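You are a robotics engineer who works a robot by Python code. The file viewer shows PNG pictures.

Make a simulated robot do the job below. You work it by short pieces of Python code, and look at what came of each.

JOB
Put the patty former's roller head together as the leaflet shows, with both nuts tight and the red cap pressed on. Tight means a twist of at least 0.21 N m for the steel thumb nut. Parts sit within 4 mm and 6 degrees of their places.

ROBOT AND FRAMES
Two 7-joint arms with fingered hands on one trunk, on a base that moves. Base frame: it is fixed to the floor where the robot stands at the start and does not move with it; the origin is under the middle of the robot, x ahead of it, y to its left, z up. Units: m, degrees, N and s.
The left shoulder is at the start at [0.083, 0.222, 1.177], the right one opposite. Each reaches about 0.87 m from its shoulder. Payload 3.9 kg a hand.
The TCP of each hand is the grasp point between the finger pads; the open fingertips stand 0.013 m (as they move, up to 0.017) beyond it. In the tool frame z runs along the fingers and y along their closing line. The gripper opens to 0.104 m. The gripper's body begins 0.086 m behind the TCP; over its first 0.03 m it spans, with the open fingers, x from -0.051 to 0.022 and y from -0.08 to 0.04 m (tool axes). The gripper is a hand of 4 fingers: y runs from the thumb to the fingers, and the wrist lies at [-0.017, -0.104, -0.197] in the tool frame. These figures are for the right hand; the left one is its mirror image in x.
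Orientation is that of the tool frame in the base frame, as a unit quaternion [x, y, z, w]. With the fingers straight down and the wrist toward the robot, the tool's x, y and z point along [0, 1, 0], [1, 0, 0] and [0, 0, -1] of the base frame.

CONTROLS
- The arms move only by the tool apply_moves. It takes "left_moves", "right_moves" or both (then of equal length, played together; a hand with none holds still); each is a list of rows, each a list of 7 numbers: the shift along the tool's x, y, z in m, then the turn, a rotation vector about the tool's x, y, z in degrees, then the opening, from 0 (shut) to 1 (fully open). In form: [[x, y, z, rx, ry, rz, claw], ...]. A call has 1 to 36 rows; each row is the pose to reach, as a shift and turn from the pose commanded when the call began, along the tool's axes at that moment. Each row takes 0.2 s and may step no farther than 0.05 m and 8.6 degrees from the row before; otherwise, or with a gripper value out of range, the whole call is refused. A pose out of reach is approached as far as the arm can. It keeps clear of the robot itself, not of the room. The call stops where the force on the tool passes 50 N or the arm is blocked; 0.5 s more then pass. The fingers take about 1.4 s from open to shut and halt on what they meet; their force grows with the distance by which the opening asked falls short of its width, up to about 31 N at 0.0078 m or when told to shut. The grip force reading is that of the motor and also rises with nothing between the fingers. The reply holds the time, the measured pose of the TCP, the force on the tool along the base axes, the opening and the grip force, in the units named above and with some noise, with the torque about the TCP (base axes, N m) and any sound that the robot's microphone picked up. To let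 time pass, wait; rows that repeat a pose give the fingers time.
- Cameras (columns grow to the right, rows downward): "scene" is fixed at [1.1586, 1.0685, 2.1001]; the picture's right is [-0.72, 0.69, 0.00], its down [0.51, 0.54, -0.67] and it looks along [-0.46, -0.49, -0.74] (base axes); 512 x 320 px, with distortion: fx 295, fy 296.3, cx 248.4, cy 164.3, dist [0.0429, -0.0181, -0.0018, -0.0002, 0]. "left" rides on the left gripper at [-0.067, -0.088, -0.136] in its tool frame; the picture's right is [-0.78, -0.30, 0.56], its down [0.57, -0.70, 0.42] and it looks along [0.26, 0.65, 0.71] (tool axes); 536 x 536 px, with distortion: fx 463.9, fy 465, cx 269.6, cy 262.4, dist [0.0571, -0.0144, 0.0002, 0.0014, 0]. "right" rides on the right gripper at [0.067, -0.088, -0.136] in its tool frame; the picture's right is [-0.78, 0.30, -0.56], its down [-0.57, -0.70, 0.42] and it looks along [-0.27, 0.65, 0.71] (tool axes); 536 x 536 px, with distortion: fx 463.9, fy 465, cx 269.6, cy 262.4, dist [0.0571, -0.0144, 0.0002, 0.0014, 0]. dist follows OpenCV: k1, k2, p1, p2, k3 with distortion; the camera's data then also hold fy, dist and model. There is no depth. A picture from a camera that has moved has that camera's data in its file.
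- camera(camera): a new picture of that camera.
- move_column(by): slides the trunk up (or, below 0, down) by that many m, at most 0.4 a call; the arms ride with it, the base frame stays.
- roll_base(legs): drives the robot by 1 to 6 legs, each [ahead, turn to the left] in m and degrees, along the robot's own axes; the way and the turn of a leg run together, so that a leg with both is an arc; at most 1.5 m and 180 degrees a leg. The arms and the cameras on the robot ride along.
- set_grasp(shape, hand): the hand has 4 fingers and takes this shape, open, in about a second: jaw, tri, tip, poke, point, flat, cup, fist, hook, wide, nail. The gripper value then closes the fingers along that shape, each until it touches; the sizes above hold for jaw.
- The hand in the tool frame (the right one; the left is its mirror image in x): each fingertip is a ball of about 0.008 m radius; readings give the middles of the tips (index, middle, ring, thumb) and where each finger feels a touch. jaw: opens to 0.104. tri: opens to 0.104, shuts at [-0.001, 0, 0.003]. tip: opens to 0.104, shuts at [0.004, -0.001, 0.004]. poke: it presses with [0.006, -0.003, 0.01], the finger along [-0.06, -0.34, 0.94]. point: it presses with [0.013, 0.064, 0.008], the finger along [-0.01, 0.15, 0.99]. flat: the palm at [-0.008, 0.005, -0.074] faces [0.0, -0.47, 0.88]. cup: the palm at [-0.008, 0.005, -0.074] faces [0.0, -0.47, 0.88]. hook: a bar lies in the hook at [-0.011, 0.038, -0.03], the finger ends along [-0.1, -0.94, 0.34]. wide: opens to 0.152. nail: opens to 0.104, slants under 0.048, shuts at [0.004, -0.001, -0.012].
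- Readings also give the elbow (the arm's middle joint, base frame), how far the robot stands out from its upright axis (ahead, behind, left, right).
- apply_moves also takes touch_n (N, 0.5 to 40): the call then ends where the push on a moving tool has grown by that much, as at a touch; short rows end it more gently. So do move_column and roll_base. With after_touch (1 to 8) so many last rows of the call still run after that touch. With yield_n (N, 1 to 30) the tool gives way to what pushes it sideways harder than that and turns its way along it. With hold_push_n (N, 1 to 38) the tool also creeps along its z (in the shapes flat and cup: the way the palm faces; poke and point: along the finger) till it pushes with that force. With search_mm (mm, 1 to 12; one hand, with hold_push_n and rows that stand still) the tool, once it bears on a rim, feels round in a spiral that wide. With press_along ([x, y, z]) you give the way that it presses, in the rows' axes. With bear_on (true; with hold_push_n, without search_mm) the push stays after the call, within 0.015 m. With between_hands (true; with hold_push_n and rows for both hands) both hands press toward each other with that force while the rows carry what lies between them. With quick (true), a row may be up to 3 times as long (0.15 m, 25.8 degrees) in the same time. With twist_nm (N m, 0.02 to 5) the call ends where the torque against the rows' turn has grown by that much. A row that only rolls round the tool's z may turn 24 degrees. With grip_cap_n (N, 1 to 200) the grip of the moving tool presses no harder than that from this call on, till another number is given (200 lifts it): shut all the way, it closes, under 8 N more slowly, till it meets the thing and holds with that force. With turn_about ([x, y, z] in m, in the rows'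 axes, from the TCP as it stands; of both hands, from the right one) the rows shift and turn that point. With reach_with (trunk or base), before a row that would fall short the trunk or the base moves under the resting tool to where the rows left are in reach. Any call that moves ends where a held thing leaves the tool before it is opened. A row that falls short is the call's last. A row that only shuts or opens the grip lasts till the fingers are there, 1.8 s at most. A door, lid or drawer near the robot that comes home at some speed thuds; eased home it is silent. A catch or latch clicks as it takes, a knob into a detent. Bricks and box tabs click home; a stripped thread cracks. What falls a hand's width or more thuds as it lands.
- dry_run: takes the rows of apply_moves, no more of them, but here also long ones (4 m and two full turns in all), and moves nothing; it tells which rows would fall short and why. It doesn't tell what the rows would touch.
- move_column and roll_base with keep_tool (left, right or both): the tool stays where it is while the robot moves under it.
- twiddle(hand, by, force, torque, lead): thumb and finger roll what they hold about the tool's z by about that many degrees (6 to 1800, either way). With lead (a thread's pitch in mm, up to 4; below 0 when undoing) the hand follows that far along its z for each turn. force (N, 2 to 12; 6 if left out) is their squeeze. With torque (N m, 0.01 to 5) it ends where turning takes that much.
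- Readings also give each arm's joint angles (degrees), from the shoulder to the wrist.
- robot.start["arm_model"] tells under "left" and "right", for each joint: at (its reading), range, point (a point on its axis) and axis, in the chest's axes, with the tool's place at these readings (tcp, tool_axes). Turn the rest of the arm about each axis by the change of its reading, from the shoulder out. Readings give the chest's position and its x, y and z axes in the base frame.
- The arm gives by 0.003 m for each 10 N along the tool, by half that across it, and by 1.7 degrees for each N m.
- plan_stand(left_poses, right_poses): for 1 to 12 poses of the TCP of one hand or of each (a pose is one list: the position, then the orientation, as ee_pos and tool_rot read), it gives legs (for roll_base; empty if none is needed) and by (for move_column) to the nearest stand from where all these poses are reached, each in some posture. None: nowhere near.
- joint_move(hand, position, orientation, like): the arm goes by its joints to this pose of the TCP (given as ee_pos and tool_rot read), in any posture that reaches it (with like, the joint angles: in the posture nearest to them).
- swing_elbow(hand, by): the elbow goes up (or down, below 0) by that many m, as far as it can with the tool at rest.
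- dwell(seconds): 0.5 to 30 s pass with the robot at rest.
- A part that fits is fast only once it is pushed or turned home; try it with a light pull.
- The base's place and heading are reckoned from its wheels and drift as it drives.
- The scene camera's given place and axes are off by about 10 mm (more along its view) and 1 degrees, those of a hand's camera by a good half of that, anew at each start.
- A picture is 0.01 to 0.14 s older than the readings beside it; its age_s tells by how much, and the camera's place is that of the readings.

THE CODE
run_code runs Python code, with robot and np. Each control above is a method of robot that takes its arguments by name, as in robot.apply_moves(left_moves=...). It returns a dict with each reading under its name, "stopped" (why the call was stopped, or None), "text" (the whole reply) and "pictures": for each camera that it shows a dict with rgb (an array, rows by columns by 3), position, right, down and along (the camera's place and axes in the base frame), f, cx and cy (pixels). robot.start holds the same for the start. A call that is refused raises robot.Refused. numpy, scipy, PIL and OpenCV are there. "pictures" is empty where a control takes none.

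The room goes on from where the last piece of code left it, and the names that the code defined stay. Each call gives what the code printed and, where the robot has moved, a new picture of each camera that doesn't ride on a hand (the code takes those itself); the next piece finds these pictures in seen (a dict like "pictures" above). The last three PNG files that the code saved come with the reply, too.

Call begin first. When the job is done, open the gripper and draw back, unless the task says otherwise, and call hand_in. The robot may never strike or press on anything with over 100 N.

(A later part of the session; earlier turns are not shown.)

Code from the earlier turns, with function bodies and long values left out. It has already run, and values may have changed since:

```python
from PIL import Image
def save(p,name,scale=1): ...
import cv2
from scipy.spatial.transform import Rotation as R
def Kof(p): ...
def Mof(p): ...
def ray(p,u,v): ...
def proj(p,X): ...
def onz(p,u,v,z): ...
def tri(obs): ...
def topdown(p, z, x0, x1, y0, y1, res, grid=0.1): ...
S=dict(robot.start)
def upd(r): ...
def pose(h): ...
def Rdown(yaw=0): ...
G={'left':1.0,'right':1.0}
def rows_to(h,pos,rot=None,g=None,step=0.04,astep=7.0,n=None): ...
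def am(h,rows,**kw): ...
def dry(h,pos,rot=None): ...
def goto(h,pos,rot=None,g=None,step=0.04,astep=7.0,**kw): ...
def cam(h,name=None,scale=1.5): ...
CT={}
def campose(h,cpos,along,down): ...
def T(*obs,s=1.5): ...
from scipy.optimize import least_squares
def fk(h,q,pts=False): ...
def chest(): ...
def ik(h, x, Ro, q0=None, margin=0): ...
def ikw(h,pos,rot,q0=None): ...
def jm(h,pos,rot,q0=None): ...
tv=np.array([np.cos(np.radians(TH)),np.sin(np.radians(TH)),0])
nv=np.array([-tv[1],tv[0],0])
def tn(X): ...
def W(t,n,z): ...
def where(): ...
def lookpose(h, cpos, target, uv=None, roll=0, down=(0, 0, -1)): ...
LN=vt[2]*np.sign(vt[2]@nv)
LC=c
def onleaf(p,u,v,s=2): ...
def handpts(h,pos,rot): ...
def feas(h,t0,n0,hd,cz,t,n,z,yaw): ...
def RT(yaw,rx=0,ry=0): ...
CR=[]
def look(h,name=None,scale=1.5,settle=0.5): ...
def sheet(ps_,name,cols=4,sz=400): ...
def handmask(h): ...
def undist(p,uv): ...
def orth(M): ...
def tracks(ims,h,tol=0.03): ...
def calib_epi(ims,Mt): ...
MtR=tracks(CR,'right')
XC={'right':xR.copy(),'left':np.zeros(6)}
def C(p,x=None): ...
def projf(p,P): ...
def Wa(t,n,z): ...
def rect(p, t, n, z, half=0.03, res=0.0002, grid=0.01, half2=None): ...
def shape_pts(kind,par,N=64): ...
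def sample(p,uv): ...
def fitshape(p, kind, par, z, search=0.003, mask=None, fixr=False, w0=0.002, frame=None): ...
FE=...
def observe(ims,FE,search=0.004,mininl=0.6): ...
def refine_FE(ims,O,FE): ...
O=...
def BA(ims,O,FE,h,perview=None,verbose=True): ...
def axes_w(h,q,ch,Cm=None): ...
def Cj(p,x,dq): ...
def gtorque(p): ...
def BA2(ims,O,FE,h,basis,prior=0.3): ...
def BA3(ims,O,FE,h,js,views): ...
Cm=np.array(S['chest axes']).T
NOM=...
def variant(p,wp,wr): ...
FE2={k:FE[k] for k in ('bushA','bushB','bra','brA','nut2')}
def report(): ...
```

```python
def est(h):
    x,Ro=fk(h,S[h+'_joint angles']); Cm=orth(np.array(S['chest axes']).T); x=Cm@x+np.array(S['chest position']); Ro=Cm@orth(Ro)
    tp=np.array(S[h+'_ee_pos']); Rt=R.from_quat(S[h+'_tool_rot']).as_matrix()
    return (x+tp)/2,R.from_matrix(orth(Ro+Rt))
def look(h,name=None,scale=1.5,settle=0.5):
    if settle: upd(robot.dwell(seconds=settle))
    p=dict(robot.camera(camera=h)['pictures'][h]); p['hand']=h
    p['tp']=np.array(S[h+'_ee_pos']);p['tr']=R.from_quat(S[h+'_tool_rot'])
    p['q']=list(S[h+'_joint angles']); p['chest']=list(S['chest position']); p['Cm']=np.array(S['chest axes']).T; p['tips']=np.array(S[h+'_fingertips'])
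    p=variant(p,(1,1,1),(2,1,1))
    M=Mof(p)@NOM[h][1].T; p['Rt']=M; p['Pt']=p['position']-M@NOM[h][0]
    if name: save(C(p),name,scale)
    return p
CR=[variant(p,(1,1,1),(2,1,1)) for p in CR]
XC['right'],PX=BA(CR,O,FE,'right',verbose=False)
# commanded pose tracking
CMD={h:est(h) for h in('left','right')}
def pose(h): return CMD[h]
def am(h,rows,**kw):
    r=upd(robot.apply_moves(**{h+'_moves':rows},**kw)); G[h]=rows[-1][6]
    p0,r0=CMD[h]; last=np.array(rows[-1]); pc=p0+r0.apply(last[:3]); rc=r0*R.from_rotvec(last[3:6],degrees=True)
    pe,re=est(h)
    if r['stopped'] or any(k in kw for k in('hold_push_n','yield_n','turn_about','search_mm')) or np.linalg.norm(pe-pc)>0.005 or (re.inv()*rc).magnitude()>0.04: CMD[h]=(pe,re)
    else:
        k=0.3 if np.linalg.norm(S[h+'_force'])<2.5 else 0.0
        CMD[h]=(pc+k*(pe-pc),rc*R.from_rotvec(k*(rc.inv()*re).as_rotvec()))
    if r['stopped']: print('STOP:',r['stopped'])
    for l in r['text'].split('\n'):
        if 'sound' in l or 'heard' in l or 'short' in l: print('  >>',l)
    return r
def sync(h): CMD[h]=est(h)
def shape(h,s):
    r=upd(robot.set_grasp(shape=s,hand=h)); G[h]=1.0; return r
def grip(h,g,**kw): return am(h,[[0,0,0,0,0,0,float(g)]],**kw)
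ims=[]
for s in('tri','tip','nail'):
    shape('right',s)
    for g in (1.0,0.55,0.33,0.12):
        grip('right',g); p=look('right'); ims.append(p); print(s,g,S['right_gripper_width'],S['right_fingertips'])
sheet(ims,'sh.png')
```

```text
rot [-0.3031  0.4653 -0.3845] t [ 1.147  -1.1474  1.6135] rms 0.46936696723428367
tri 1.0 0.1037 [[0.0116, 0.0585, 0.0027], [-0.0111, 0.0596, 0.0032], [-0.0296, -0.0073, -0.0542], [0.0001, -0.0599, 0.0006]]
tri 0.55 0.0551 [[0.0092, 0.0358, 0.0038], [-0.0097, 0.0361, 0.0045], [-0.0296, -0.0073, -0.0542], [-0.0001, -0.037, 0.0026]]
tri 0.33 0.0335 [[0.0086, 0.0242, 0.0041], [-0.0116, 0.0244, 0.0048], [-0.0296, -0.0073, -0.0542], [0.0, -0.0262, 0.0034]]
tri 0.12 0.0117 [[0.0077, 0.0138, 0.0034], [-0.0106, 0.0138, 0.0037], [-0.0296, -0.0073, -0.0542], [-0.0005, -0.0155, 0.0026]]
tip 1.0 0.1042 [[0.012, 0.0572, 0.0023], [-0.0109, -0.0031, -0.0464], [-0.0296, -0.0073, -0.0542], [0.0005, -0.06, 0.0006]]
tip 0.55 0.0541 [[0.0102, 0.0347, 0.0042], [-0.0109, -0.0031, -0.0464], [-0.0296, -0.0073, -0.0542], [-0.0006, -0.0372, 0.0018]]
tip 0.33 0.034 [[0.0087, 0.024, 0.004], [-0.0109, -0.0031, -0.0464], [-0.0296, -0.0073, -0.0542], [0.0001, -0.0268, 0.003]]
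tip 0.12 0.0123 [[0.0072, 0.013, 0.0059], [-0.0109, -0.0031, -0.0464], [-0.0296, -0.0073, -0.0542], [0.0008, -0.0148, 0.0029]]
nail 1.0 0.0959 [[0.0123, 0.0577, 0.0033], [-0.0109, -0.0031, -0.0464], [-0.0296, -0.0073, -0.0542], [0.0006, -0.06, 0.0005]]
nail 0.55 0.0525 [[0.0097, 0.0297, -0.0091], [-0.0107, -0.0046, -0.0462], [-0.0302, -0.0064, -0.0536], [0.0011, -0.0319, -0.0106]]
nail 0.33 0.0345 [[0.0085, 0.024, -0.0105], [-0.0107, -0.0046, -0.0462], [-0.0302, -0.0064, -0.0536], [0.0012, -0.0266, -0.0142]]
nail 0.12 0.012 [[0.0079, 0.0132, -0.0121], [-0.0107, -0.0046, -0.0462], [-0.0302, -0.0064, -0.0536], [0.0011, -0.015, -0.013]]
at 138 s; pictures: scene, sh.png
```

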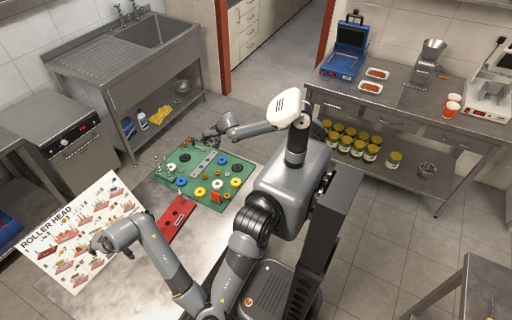

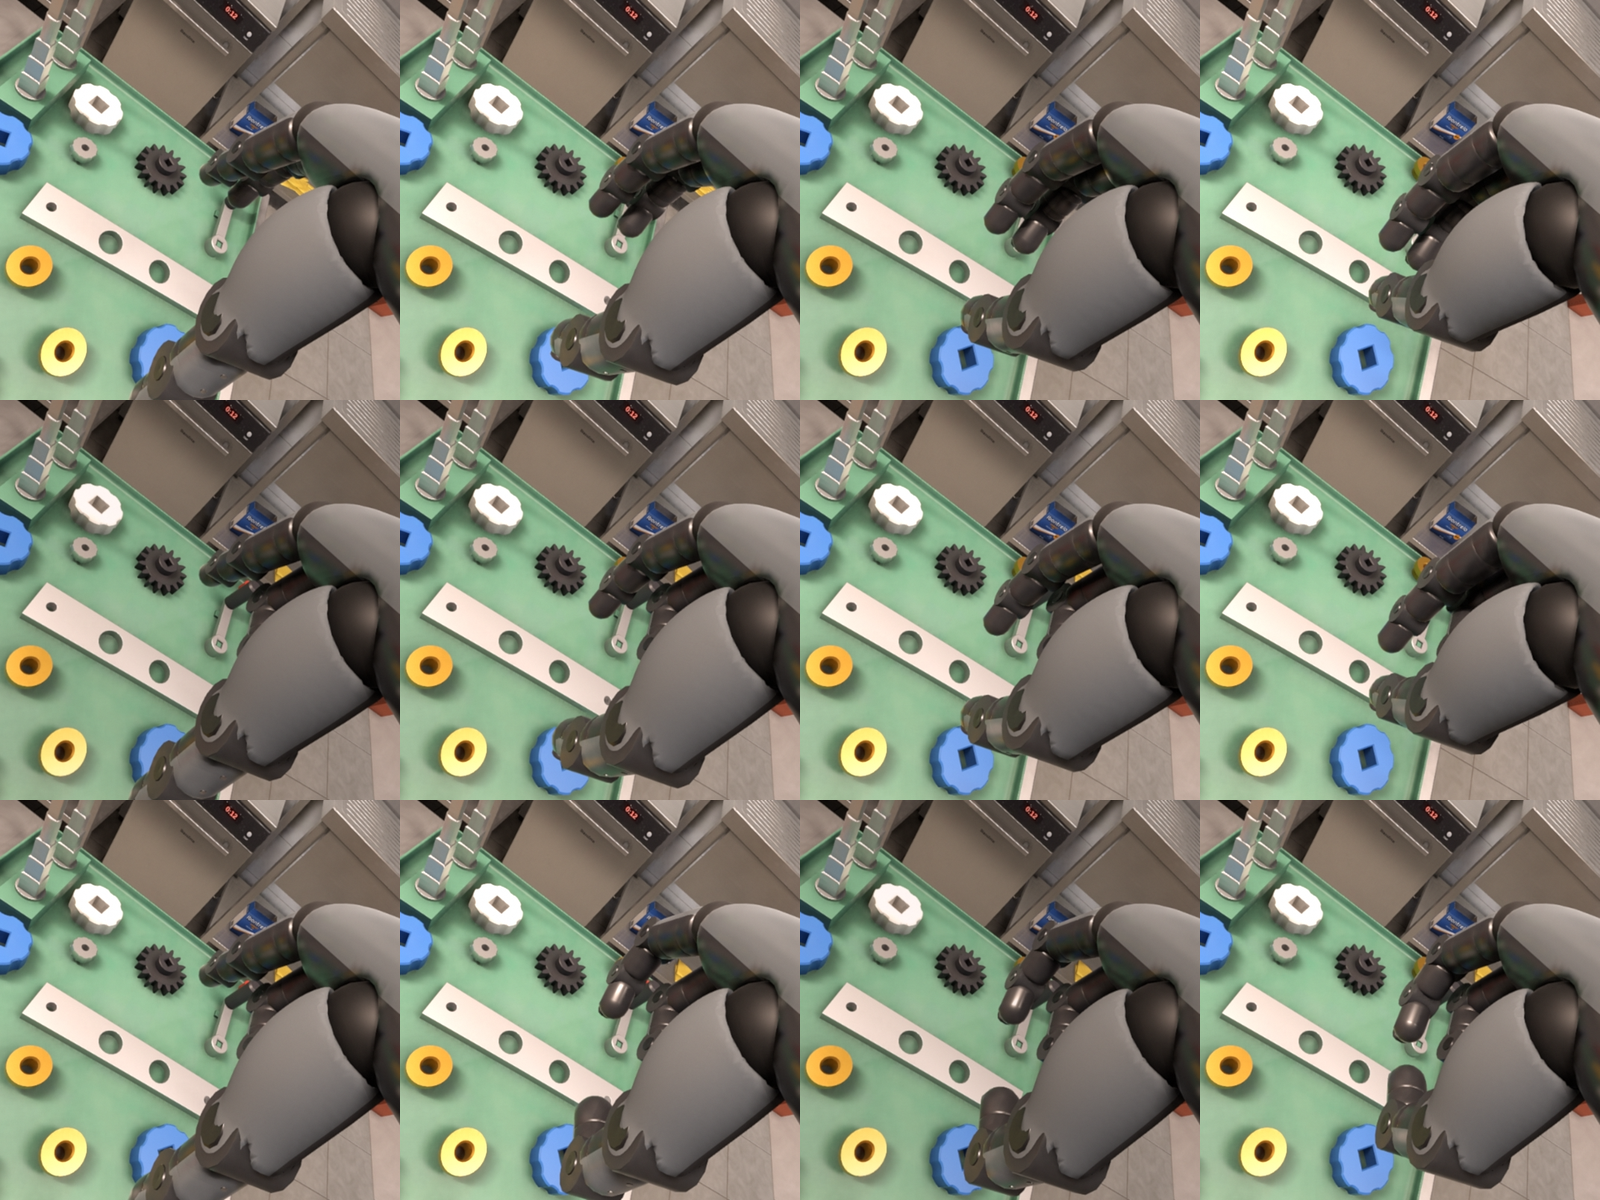

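```python
shape('right','tri')
goto('right',W(0.47,0.0,1.12),RT(-10))
planL=[(1.08,0.03,1.09,0,0,0),(1.05,0.05,1.09,-25,10,0),(1.0,0.02,1.09,-45,5,0),(0.98,0.06,1.09,0,15,0),(0.92,0.05,1.09,15,10,0),(0.86,0.06,1.10,-20,0,-15),(0.82,0.05,1.09,0,10,0),(0.78,0.04,1.09,-30,10,10),(0.74,0.02,1.09,-15,0,0),(0.80,0.06,1.09,-55,10,0),(0.88,-0.04,1.10,-50,0,0),(0.72,0.08,1.08,-40,15,0)]
for t,n,z,yaw,rx,ry in planL:
    q,e,m=ikw('left',W(t,n,z),RT(yaw,rx,ry),S['left_joint angles']); hp=handpts('left',W(t,n,z),RT(yaw,rx,ry)); print((t,n,z,yaw,rx,ry),q.round(0),round(e,1),round(m),hp[:,2].min().round(3),((hp-LC)@LN).min().round(3))
```

```text
(1.08, 0.03, 1.09, 0, 0, 0) [  7.  51. -11. 129.  34. -83.  37.] 0.0 15 1.078 0.141
(1.05, 0.05, 1.09, -25, 10, 0) [ 14.  52. -11. 127.  54. -89.  15.] 0.0 17 1.065 0.143
(1.0, 0.02, 1.09, -45, 5, 0) [ 20.  39. -11. 120.  56. -91.  -7.] 0.0 24 1.072 0.122
(0.98, 0.06, 1.09, 0, 15, 0) [ 28.  56. -32. 130.  48. -95.  57.] 0.0 14 1.059 0.161
(0.92, 0.05, 1.09, 15, 10, 0) [  35.   44.  -42.  128.   33. -105.   76.] 0.0 10 1.065 0.154
(0.86, 0.06, 1.1, -20, 0, -15) [ 20.  36. -29. 132.  38. -83.  41.] 0.0 12 1.077 0.158
(0.82, 0.05, 1.09, 0, 10, 0) [  48.   37.  -54.  122.   37. -100.   74.] 0.0 15 1.065 0.154
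(0.78, 0.04, 1.09, -30, 10, 10) [ 54.  33. -59. 116.  38. -93.  47.] 0.0 22 1.063 0.138
(0.74, 0.02, 1.09, -15, 0, 0) [ 51.  29. -60. 114.  27. -88.  64.] 0.0 27 1.078 0.126
(0.8, 0.06, 1.09, -55, 10, 0) [ 41.  34. -43. 119.  52. -88.  15.] 0.0 25 1.065 0.158
(0.88, -0.04, 1.1, -50, 0, 0) [ 37.  34. -27. 108.  54. -80.  -2.] 0.0 35 1.088 0.081
(0.72, 0.08, 1.08, -40, 15, 0) [ 59.  30. -62. 113.  52. -86.  45.] 0.0 29 1.049 0.163
at 141 s; pictures: scene
```

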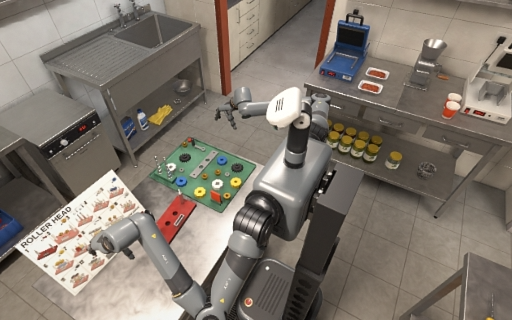

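```python
CL=[]
sync('left')
for t,n,z,yaw,rx,ry in planL:
    r=goto('left',W(t,n,z),RT(yaw,rx,ry))
    if r['stopped']: break
    CL.append(look('left'))
goto('left',W(0.95,0.06,1.12),RT(0))
goto('left',W(1.2,0.08,1.14),RT(0))
sheet(CL,'cl.png')
```

```text
at 168 s; pictures: scene, cl.png
```

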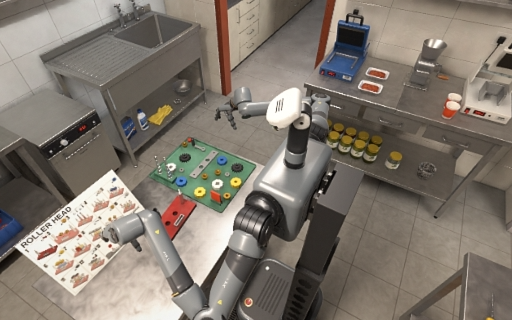

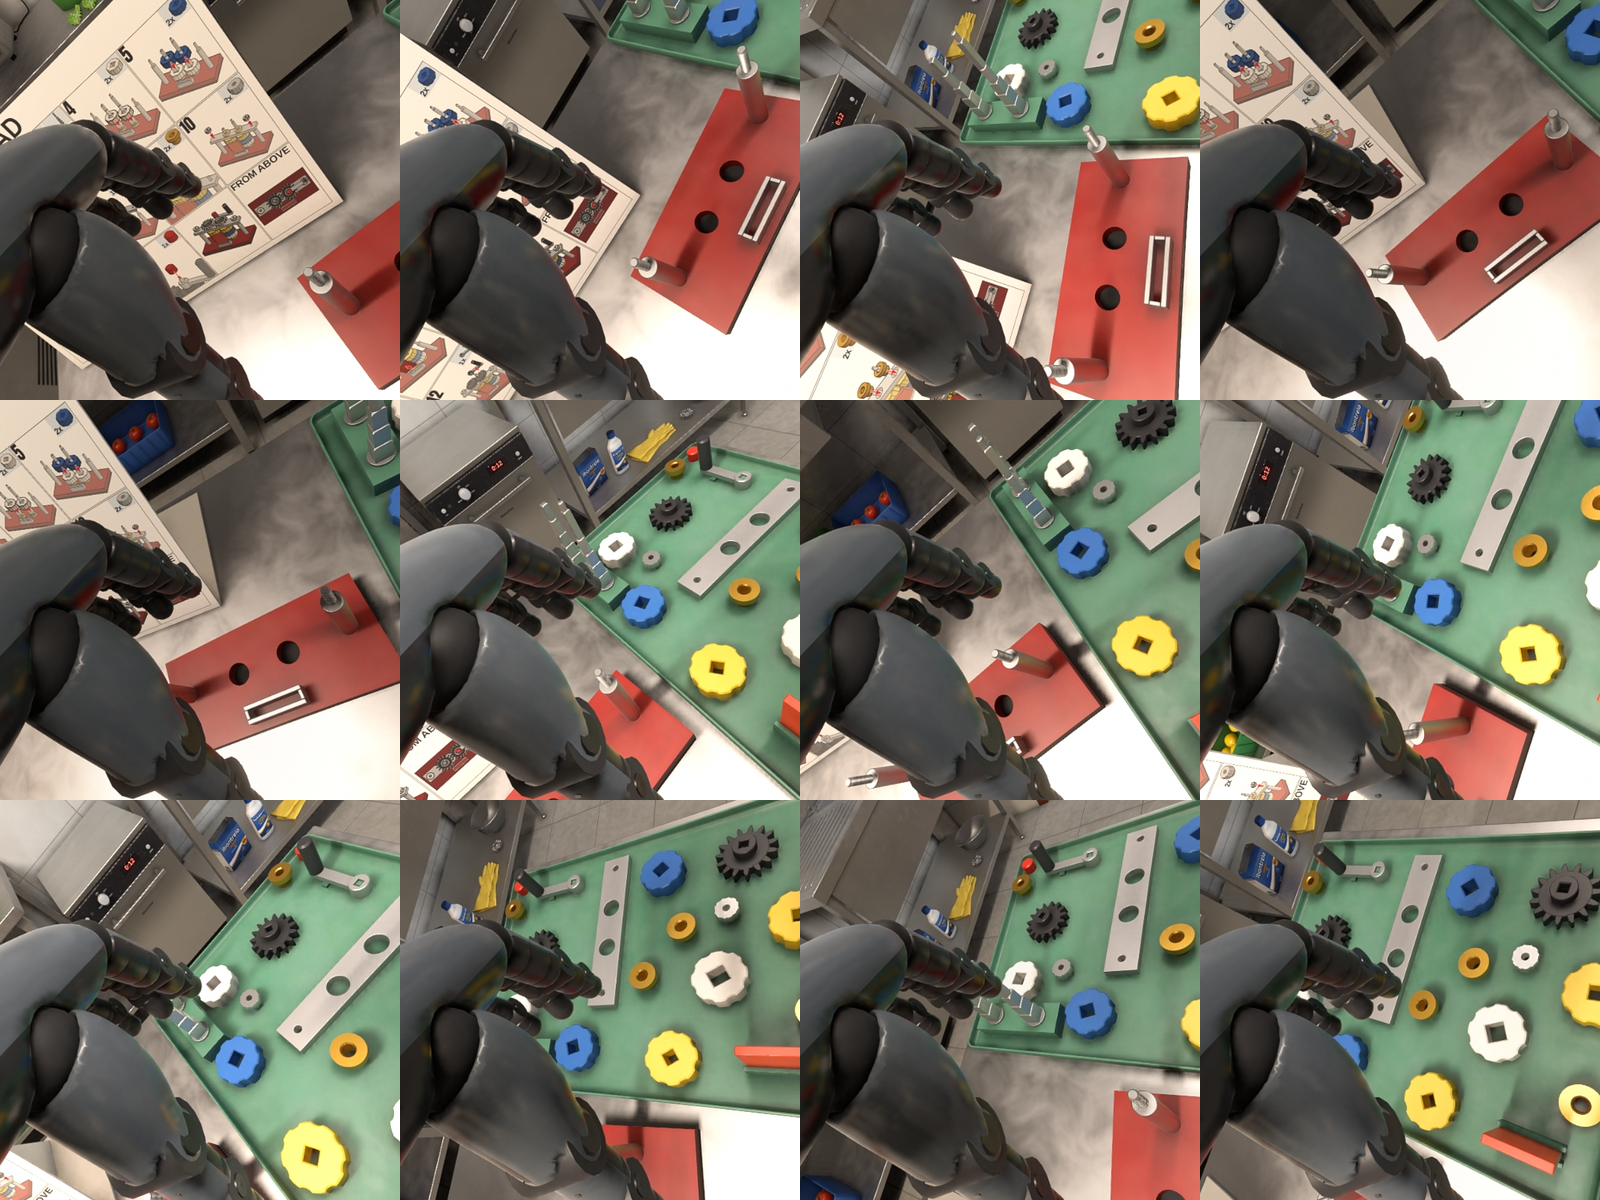

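```python
MtL=tracks(CL,'left'); XC['left'],_=calib_epi(CL,MtL); calib_epi(CR,MtR)
FE['blue1']=('s',[.7555,-.106,.0083,21],.886);FE['white1']=('s',[.669,.066,.0091,27],.887)
Image.fromarray(np.hstack([rect(C(CL[i]),0.65,0.05,0.886,0.17,0.0005,0.02,0.16) for i in (9,11)])).save('m1.png')
```

```text
n 1357 med before 1.2807951396796995 after 0.3787679938340019 rot deg [-0.1246  0.0228 -0.1997] t mm [-0.5753 -8.3836  0.804 ] sd [0.0389 0.0282 0.0166 0.3204 0.3376 0.2767]
n 2037 med before 1.4106190654250073 after 0.3430207366565375 rot deg [-0.1863  0.6311 -0.4207] t mm [ 0.3601 -0.8757  0.4992] sd [0.019  0.0244 0.0169 0.1973 0.1686 0.1546]
at 168 s; pictures: m1.png
```

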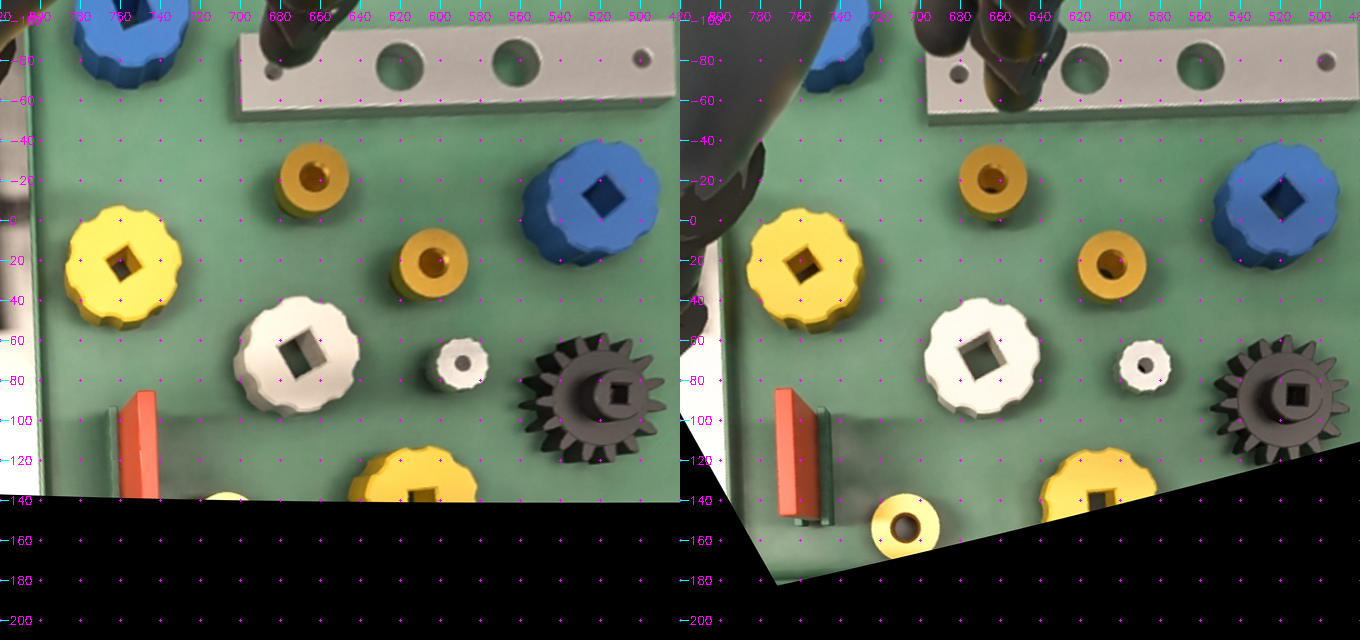

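```python
FE['yel1']=('s',[.7585,.0215,.0068,37],.886);FE['yel2']=('s',[.609,.141,.0068,3],.886);FE['bushC']=('c',[.7075,.153,.0172],.886);FE['bushD']=('c',[.531,-.270,.0172],.886)
FE['nut1']=('c',[.586,.072,.004],.882);FE['gear1']=('s',[.513,.088,.0052,3],.888);FE['gear2']=('s',[.609,-.208,.0052,33],.888);FE['crank']=('s',[.504,-.154,.005,3],.880)
def CV(p,x,d):
    q=C(p,x); q['position']=q['position']+d[:3]; M=cv2.Rodrigues(np.array(d[3:],float))[0]@Mof(q); q['right'],q['down'],q['along']=M.T; return q
def JBA(ims,O,FE,Mt=None,sp=0.00055,sr=0.0012):
    keys=[k for k in FE if sum(o[1]==k for o in O)>=2]; O=[o for o in O if o[1] in keys]
    X0=np.array([W(FE[k][1][0],FE[k][1][1],FE[k][2]) for k in keys]); n=len(ims)
    oi=np.array([o[0] for o in O]);ok=np.array([keys.index(o[1]) for o in O]);un=np.array([undist(ims[o[0]],o[2])[0] for o in O])
    Ms=np.array([orth(Mof(p)) for p in ims]);Ps=np.array([p['position'] for p in ims]);hi=np.array([p['hand']=='left' for p in ims]).astype(int)
    def cams(x):
        xc=x[:12].reshape(2,6)[hi]; d=x[12:12+6*n].reshape(n,6)
        return Ps+np.einsum('nij,nj->ni',Ms,xc[:,3:])+d[:,:3],R.from_rotvec(d[:,3:]).as_matrix()@Ms@R.from_rotvec(xc[:,:3]).as_matrix(),d
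    def f(x):
        P,M,d=cams(x); X=x[12+6*n:].reshape(-1,3); Xc=np.einsum('nji,nj->ni',M[oi],X[ok]-P[oi]); r=(Xc[:,:2]/Xc[:,2:]-un)*464/0.25
        r=r/np.sqrt(1+(r/3)**2)**0.5
        out=[r.ravel(),(d/np.r_[[sp]*3,[sr]*3]).ravel()]
        if Mt is not None:
            I=Mt[:,0].astype(int);J=Mt[:,1].astype(int)
            a=np.einsum('nij,nj->ni',M[I],np.c_[Mt[:,2:4],np.ones(len(I))]);c=np.einsum('nij,nj->ni',M[J],np.c_[Mt[:,4:6],np.ones(len(I))]);b=P[J]-P[I]
            e=464*np.einsum('ni,ni->n',np.cross(b,a),c)/np.sqrt((np.cross(b,a)**2).sum(1)+(np.cross(b,c)**2).sum(1))/0.3
            out.append(0.5*np.sign(e)*np.sqrt(np.log1p(e*e)))
        return np.concatenate(out)
    s=least_squares(f,np.r_[XC['right'],XC['left'],np.zeros(6*n),X0.ravel()],x_scale=0.001,max_nfev=40)
    sd=np.sqrt(np.diag(np.linalg.inv(s.jac.T@s.jac)))
    for j,h in enumerate(('right','left')): print(h,np.degrees(s.x[6*j:6*j+3]).round(2),(s.x[6*j+3:6*j+6]*1000).round(2),'sd',np.degrees(sd[6*j:6*j+3]).round(2),(sd[6*j+3:6*j+6]*1000).round(2))
    d=s.x[12:12+6*n].reshape(n,6); print('px rms',np.sqrt(np.mean(s.fun[:2*len(O)]**2))*.25,'pose rms',d[:,:3].std()*1000,np.degrees(d[:,3:].std()))
    return s.x[:6],s.x[6:12],d,dict(zip(keys,s.x[12+6*n:].reshape(-1,3)))
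ALL=CR+CL; MtA=np.vstack([MtR,MtL+np.r_[len(CR),len(CR),0,0,0,0]])
for it in range(2):
    OA=observe(ALL,FE,search=0.005 if it==0 else 0.003)
    XC['right'],XC['left'],DV,PX=JBA(ALL,OA,FE,MtA)
    for k,X in PX.items():
        X=tn(X); pa=np.median([o[3] for o in OA if o[1]==k],0); FE[k]=(FE[k][0],[X[0],X[1],*pa[2:]],X[2])
for k in PX: print(k,sum(o[1]==k for o in OA),np.array(FE[k][1]),round(FE[k][2],4))
print((DV[:,:3]*1000).round(1).T)
```

```text
right [-0.21  0.63 -0.37] [ 0.17 -0.48  1.42] sd [0.05 0.05 0.05] [0.51 0.48 0.65]
left [ 0.1   0.04 -0.19] [-1.02 -6.47  0.13] sd [0.06 0.06 0.05] [0.58 0.51 0.69]
px rms 0.07318527479349522 pose rms 0.24411528907299068 0.02515138932063769
right [-0.21  0.62 -0.38] [ 0.17 -0.44  1.4 ] sd [0.05 0.05 0.05] [0.5  0.48 0.65]
left [ 0.1   0.03 -0.19] [-0.98 -6.46  0.13] sd [0.06 0.06 0.05] [0.58 0.51 0.69]
px rms 0.06825011858707117 pose rms 0.24521975436368829 0.024961250542695348
bushA 12 [ 0.6644 -0.0207  0.017 ] 0.8869
bushB 7 [0.605  0.0222 0.0172] 0.8871
brA 14 [ 0.6159 -0.0827  0.0124] 0.8755
brB 14 [ 0.5559 -0.0847  0.0123] 0.8756
bra 16 [ 0.6808 -0.0806  0.0047] 0.8756
brb 8 [ 0.491  -0.0869  0.0046] 0.8756
blue1 14 [ 0.7545 -0.1059  0.0081 21.0463] 0.8847
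blue2 7 [ 0.5183 -0.0117  0.0081 40.4228] 0.8849
white2 14 [ 0.71   -0.2174  0.0091 -4.6387] 0.8848
white1 3 [ 0.6698  0.0671  0.0093 29.2838] 0.8849
h1 8 [ 0.9227 -0.0008  0.0122] 0.8819
h2 6 [0.9823 0.0062 0.0122] 0.882
nut2 15 [ 0.6918 -0.1579  0.004 ] 0.8799
nut1 3 [0.5862 0.0709 0.0041] 0.8802
yel1 8 [ 0.7593  0.0216  0.0067 34.0926] 0.8848
bushD 10 [ 0.5309 -0.2697  0.017 ] 0.887
gear1 2 [ 0.5135  0.0878  0.0056 -2.5022] 0.8897
gear2 13 [ 0.607  -0.2063  0.0044 60.4228] 0.8886
crank 10 [ 0.5016 -0.1563  0.0048  2.5776] 0.8808
[[-0.1  0.1 -0.1 -0.   0.1 -0.2  0.5 -0.   0.4 -0.2 -0.2 -0.2 -0.2 -0.   0.1 -0.2 -0.1  0.4  0.1 -0.1 -0.1 -0.2 -0.2  0.1  0.3  0.1]
 [ 0.2 -0.4  0.2 -0.3  0.4 -0.1 -0.6  0.3  0.2 -0.2  0.3 -0.3 -0.   0.2  0.2  0.6 -0.  -0.2 -0.3 -0.4  0.1  0.2  0.2  0.2 -0.3 -0.2]
 [ 0.2  0.2  0.5  0.1  0.1  0.   0.2 -0.3 -0.1 -0.4 -0.3 -0.2 -0.  -0.   0.2  0.   0.3 -0.5  0.1 -0.1  0.2  0.2 -0.  -0.4 -0.   0. ]]
at 168 s; pictures: none, as the robot has not moved
```

```python
def bestlook(h,cpos,tg,uv=None,zmin=0.95,rolls=range(-90,91,15),q0=None,verbose=True):
    out=[]
    for roll in rolls:
        pos,rot=lookpose(h,cpos,tg,uv=uv,roll=roll); q,e,m=ikw(h,pos,rot,q0 if q0 is not None else S[h+'_joint angles']); hp=handpts(h,pos,rot)
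        if e<0.5 and hp[:,2].min()>zmin:
            out.append((m,roll,pos,rot))
            if verbose: print(roll,tn(pos),'z',tn(rot.apply([0,0,1])).round(2),'y',tn(rot.apply([0,1,0])).round(2),q.round(0),round(m),hp[:,2].min().round(3))
    return out
o=bestlook('right',W(0.57,-0.11,1.09),W(0.768,-0.205,0.955),uv=(150,220),zmin=0.93)
```

```text
-90 [ 0.6954 -0.2244  1.0422] z [ 0.22 -0.65 -0.73] y [0.96 0.25 0.07] [  63.   38.  -54.   55.  116.  -46. -112.] 48 1.029
-75 [ 0.6845 -0.23    1.0302] z [ 0.22 -0.53 -0.82] y [0.98 0.09 0.2 ] [  63.   31.  -45.   43.  111.  -53. -104.] 41 1.007
at 168 s; pictures: none, as the robot has not moved
```

```python
CA=[CV(p,XC[p['hand']],d) for p,d in zip(ALL,DV)]
def side(p,t,n,z0,z1,half=0.02,res=0.0002,dirn=None,grid=0.01):
    c=W(t,n,0); v=c-p['position']; v[2]=0; v/=np.linalg.norm(v); e=np.array([v[1],-v[0],0]) if dirn is None else dirn
    ss=np.arange(-half,half,res); zs=np.arange(z1,z0,-res); ZZ,SS=np.meshgrid(zs,ss,indexing='ij')
    uv=projf(p,c+SS[...,None]*e+ZZ[...,None]*np.array([0,0,1.])).astype('f4'); im=cv2.remap(np.ascontiguousarray(p['rgb']),uv[...,0],uv[...,1],cv2.INTER_CUBIC)
    if grid:
        for g in np.arange(np.ceil(z0/grid)*grid,z1,grid):
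            i=int(round((z1-g)/res)); cv2.line(im,(0,i),(8,i),(0,255,255),1); cv2.putText(im,'%d'%round(g*1000),(9,i+4),0,0.35,(255,0,255),1); cv2.circle(im,(int(round(half/res)),i),1,(255,0,0),-1)
    cv2.putText(im,'e%.0f'%(np.degrees(np.arctan2(e@nv,e@tv))),(2,im.shape[0]-4),0,0.4,(0,255,255),1)
    return im
def hs(ims,name):
    H=max(i.shape[0] for i in ims); Image.fromarray(np.hstack([np.pad(i,((0,H-i.shape[0]),(0,2),(0,0))) for i in ims])).save(name)
hs([side(CA[i],0.767,-0.1745,0.86,1.05) for i in (0,4,5,6,8,16,19,20)],'m1.png')
hs([side(CA[i],0.767,-0.2385,0.86,1.05) for i in (0,4,5,6,8,9,16,19)],'m2.png')
```

```text
at 168 s; pictures: m1.png, m2.png
```

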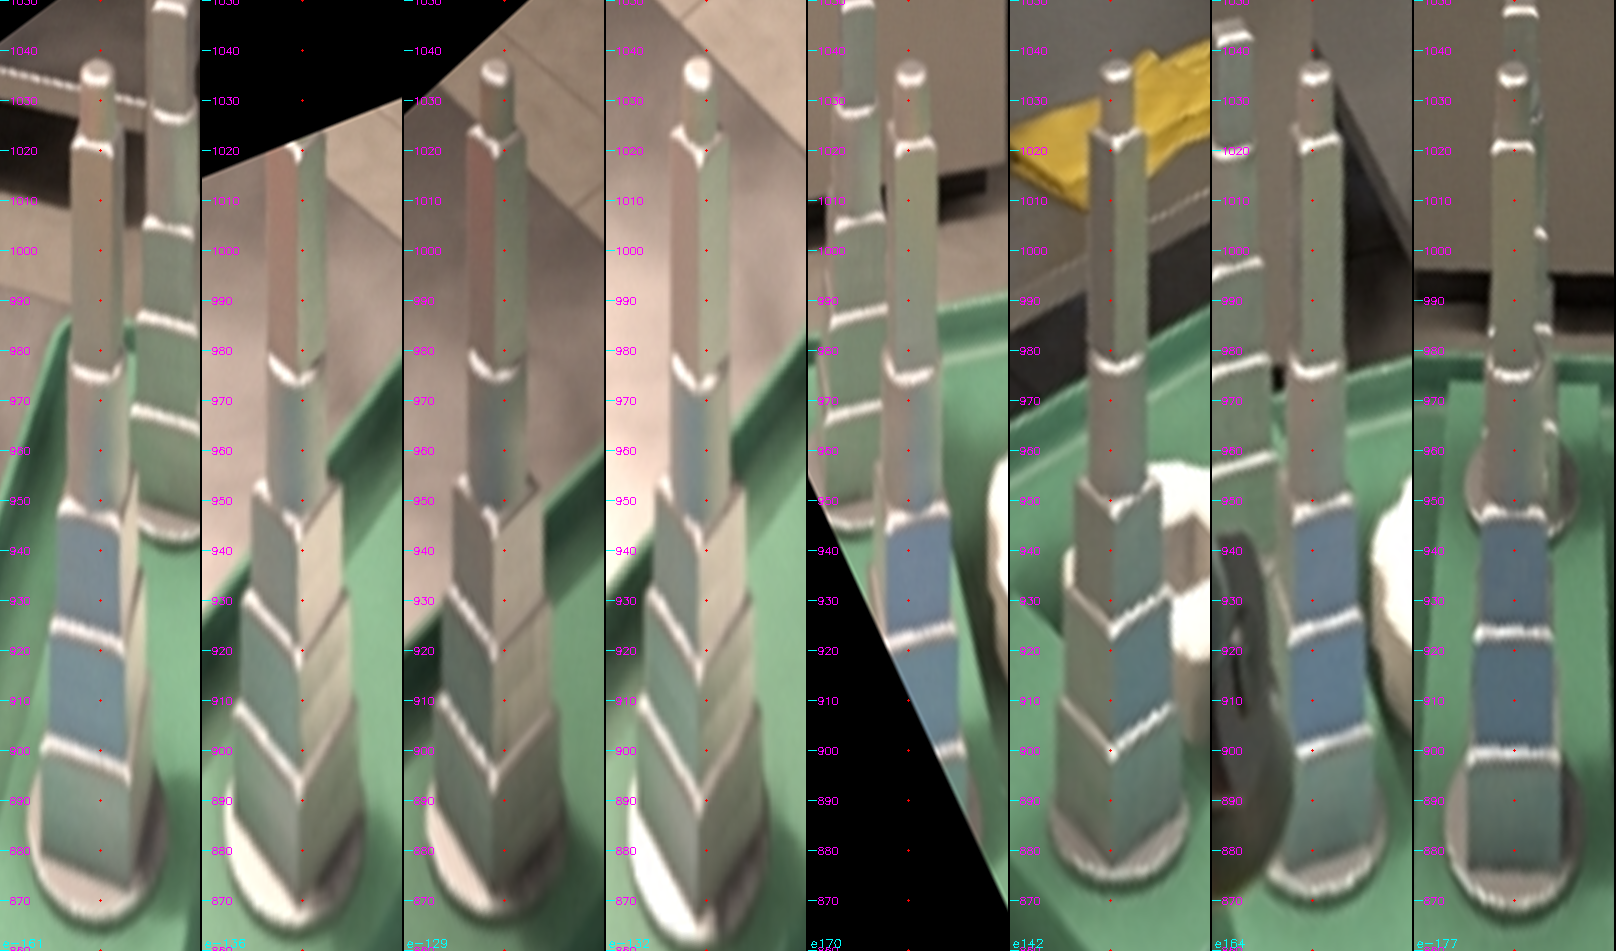

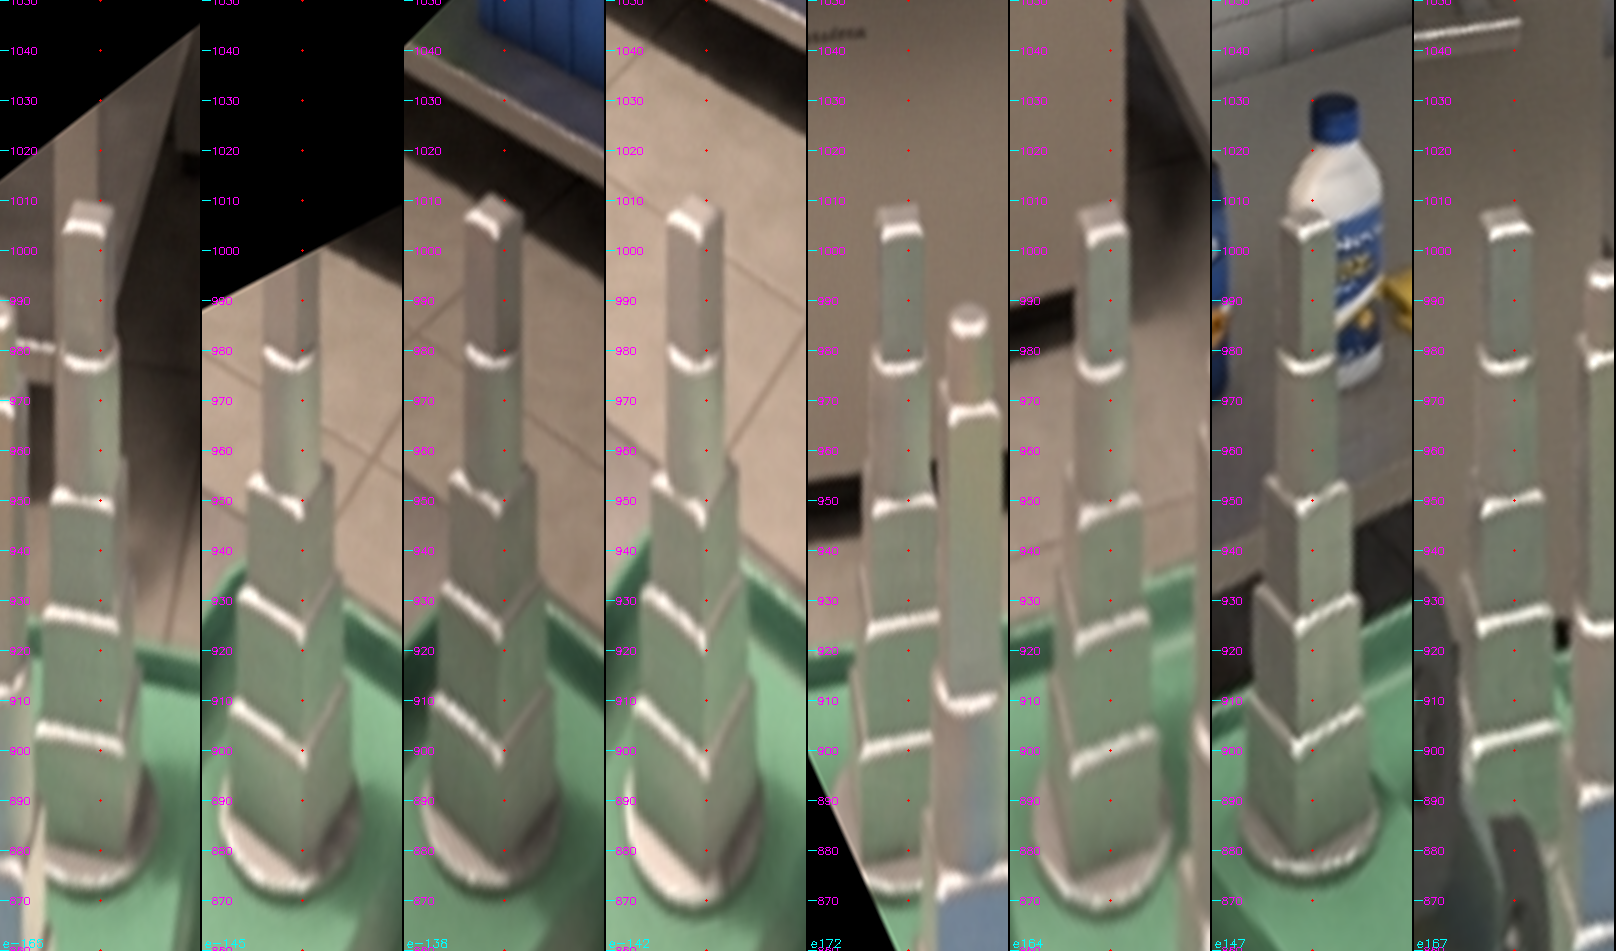

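```python
def visible(t,n,z,margin=25):
    out=[]
    for i,p in enumerate(CA):
        uv=projf(p,W(t,n,z)); 
        if margin<uv[0]<536-margin and margin<uv[1]<536-margin and cv2.erode(handmask(p['hand']),np.ones((margin,margin)))[int(uv[1]),int(uv[0])]:
            d=W(t,n,z)-p['position']; out.append((round(np.degrees(np.arctan2(-d[2],np.hypot(*d[:2])))),i))
    return [i for e,i in sorted(out)]
def vs(ims,name):
    Wd=max(i.shape[1] for i in ims); Image.fromarray(np.vstack([np.pad(i,((0,2),(0,Wd-i.shape[1]),(0,0))) for i in ims])).save(name)
def row(ims):
    H=max(i.shape[0] for i in ims); return np.hstack([np.pad(i,((0,H-i.shape[0]),(0,2),(0,0))) for i in ims])
def sides(t,n,z0,z1,half,k=4,res=0.00016): return row([side(CA[i],t,n,z0,z1,half,res) for i in visible(t,n,(z0+z1)/2)[:k]])
vs([sides(.5309,-.2697,.845,.905,.03),sides(.6918,-.1579,.845,.905,.03),sides(.607,-.2063,.835,.91,.04,3),sides(.483,-.2725,.845,.905,.03)],'m1.png')
hs([sides(.8583,-.0083,.87,1.0,.015,4,.00016),sides(1.0467,.0137,.87,1.0,.015,4,.00016)],'m2.png')
```

```text
at 168 s; pictures: m1.png, m2.png
```

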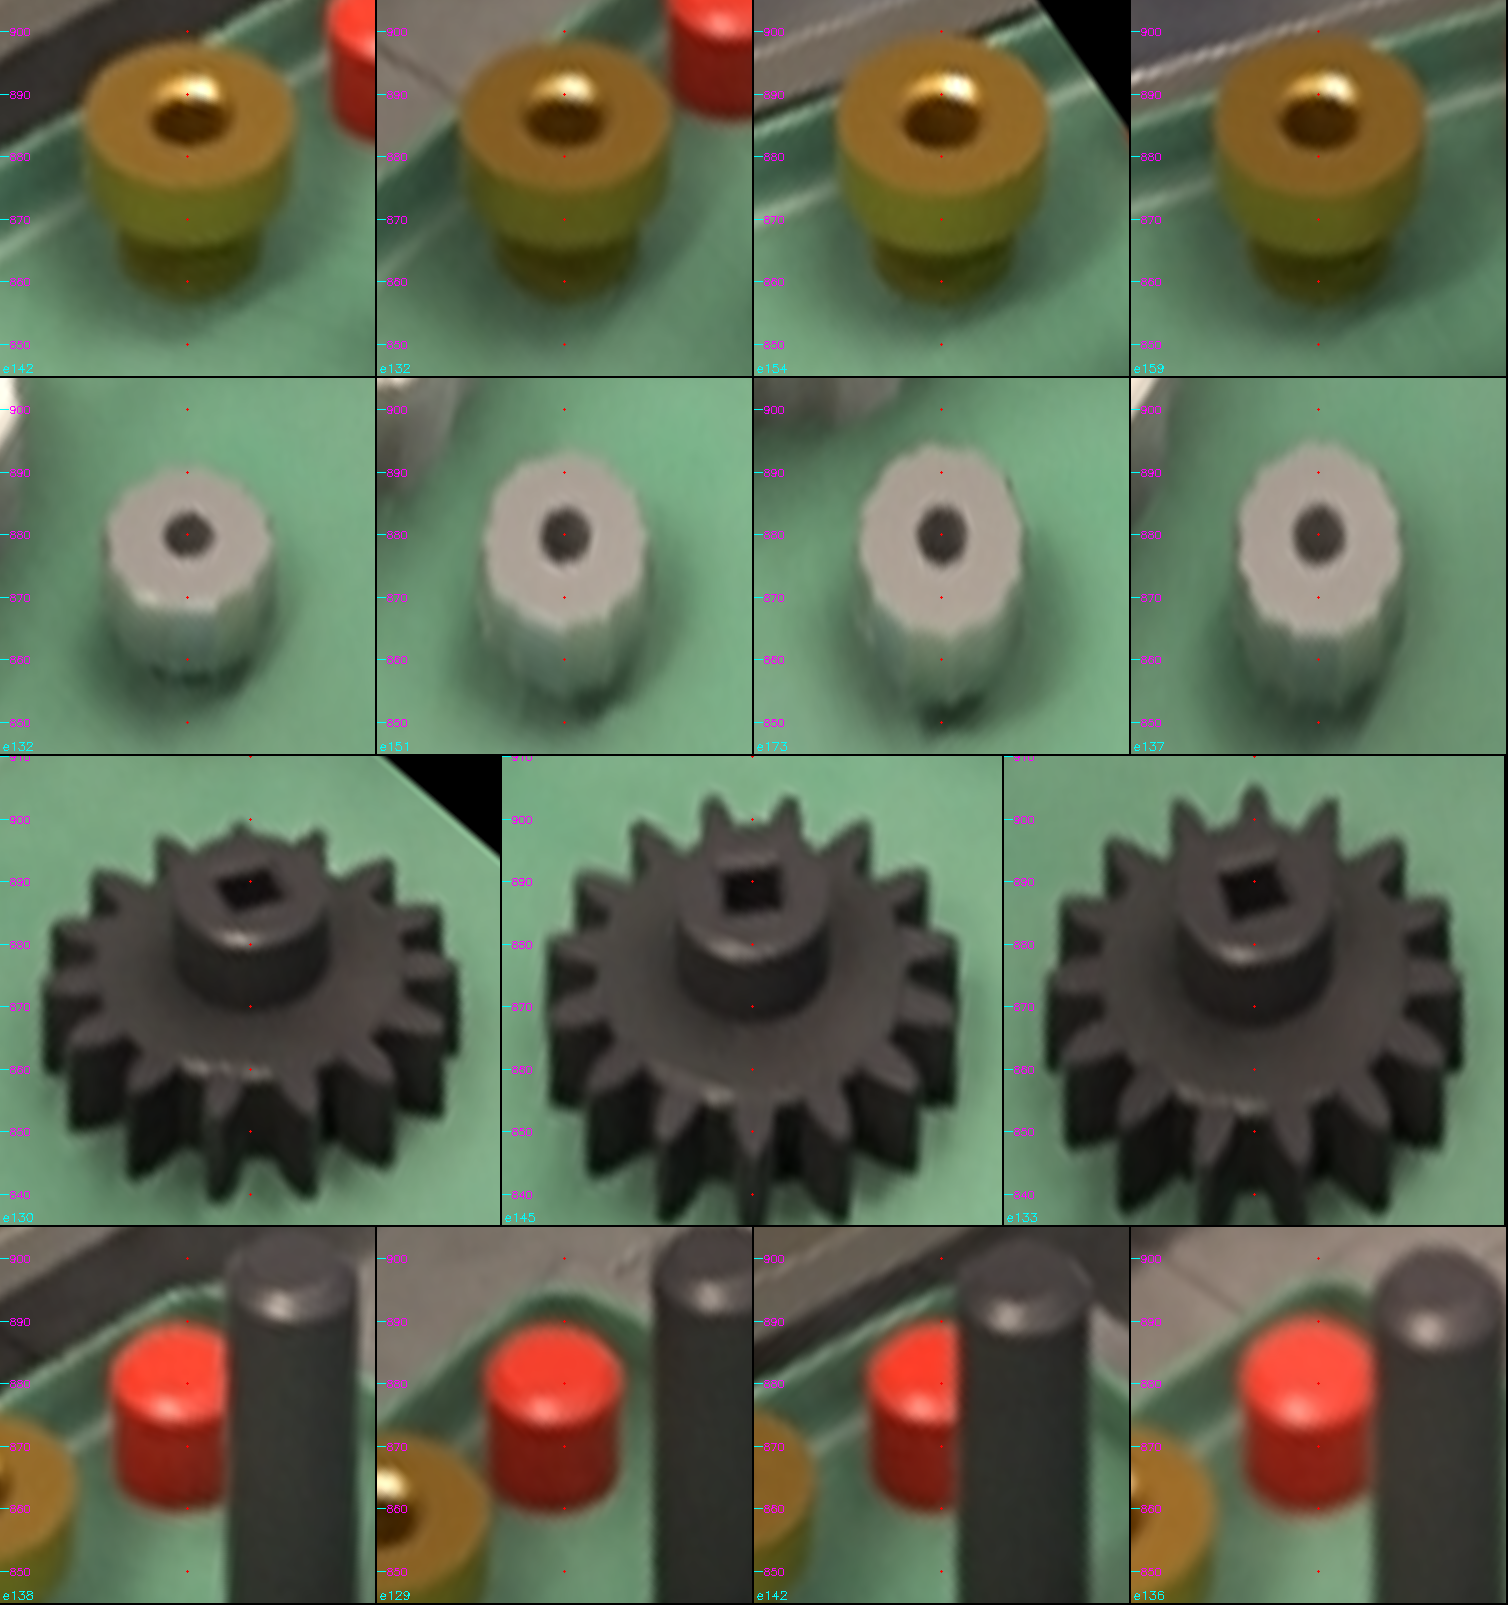

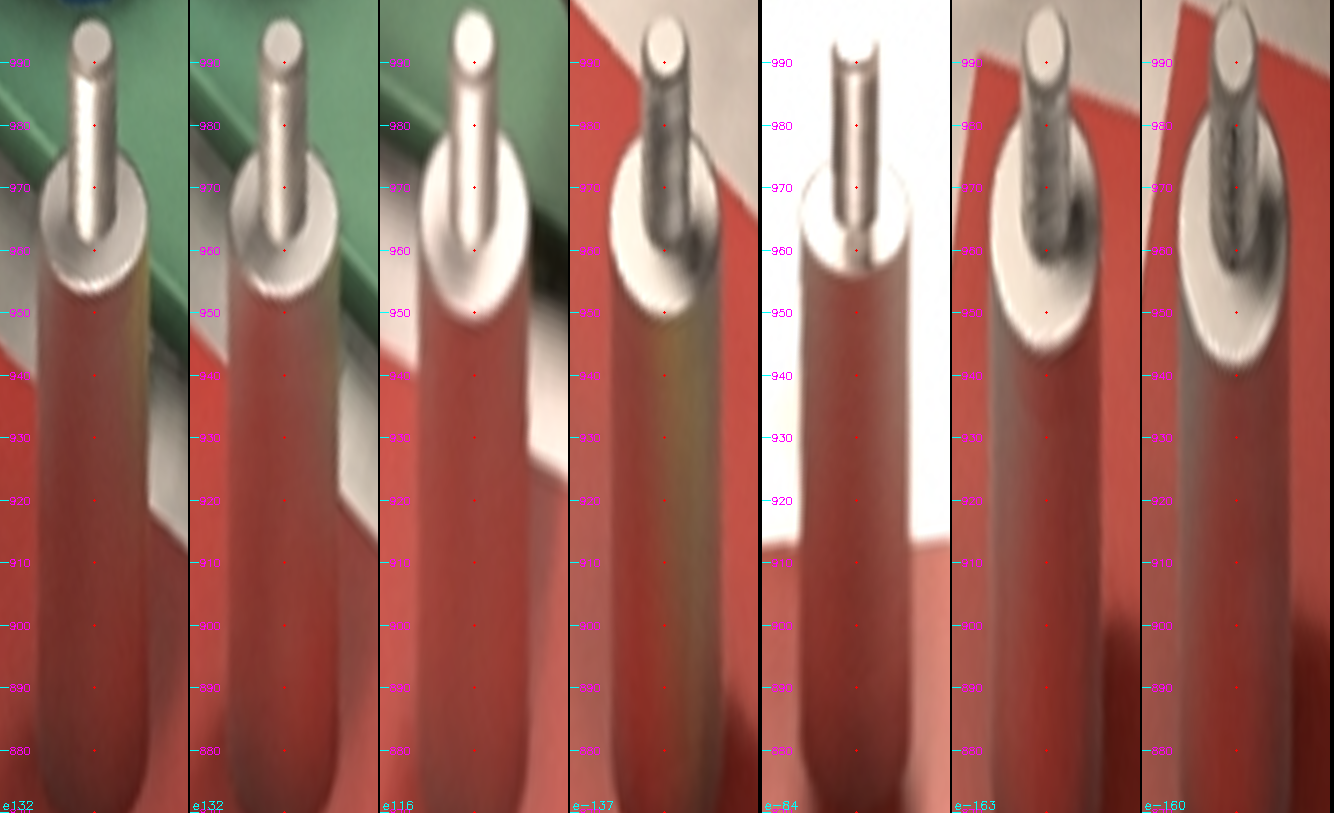

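```python
def f3(X): return (tn(X)*1000).round(1)
def stat(h='right'):
    pe,re=est(h); print('tcp',f3(pe),'cmd',f3(CMD[h][0]),'F',tn(S[h+'_force']).round(1),'T',tn(S[h+'_torque']).round(2),'w',S[h+'_gripper_width'],'gf',S[h+'_grasp_force'],'q',np.round(S[h+'_joint angles']))
def at(X,rot,off): return np.array(X)-rot.apply(off)   # TCP so that tool point off is at X
def draw(p,P,col=(255,0,255),name=None,scale=2,crop=None):
    im=cv2.resize(np.ascontiguousarray(p['rgb']),None,fx=scale,fy=scale,interpolation=cv2.INTER_CUBIC)
    for u,v in np.atleast_2d(projf(C(p),np.array(P))): cv2.circle(im,(int(round(((u+.5)*scale-.5)*16)),int(round(((v+.5)*scale-.5)*16))),20,col,-1,cv2.LINE_AA,4)
    if crop: im=im[int(crop[1]*scale):int(crop[3]*scale),int(crop[0]*scale):int(crop[2]*scale)]
    if name: Image.fromarray(im).save(name)
    return im
def ring(X,r,N=24): a=np.linspace(0,2*np.pi,N,endpoint=False); return np.array(X)+r*np.c_[np.cos(a),np.sin(a),0*a]
def lm(k): return W(FE[k][1][0],FE[k][1][1],FE[k][2])
rot=RT(-25); X=lm('bushB')-[0,0,0.005]
goto('right',at(X+[0,0,0.12],rot,[-0.001,0,0.004]),rot,g=0.52)
goto('right',at(X+[0,0,0.03],rot,[-0.001,0,0.004]),rot)
p=look('right'); stat()
draw(p,np.vstack([ring(lm('bushB'),.017),p['Pt']+p['tips']@p['Rt'].T]),name='r.png')
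print(fitshape(C(p),*FE['bushB'])['par'],FE['bushB'])
```

```text
tcp [605.1  22.1 915.5] cmd [605.8  21.9 916.1] F [-0.4  0.2 -0.6] T [-0.01 -0.02  0.02] w 0.0535 gf 0.1 q [ 21.  48. -55. 112.   7. -80.  90.]
[0.6113 0.0223 0.0197] ('c', [np.float64(0.6049850981584702), np.float64(0.02223455125749758), np.float64(0.017162482099135568)], np.float64(0.8871476339934838))
at 171 s; pictures: scene, r.png
```

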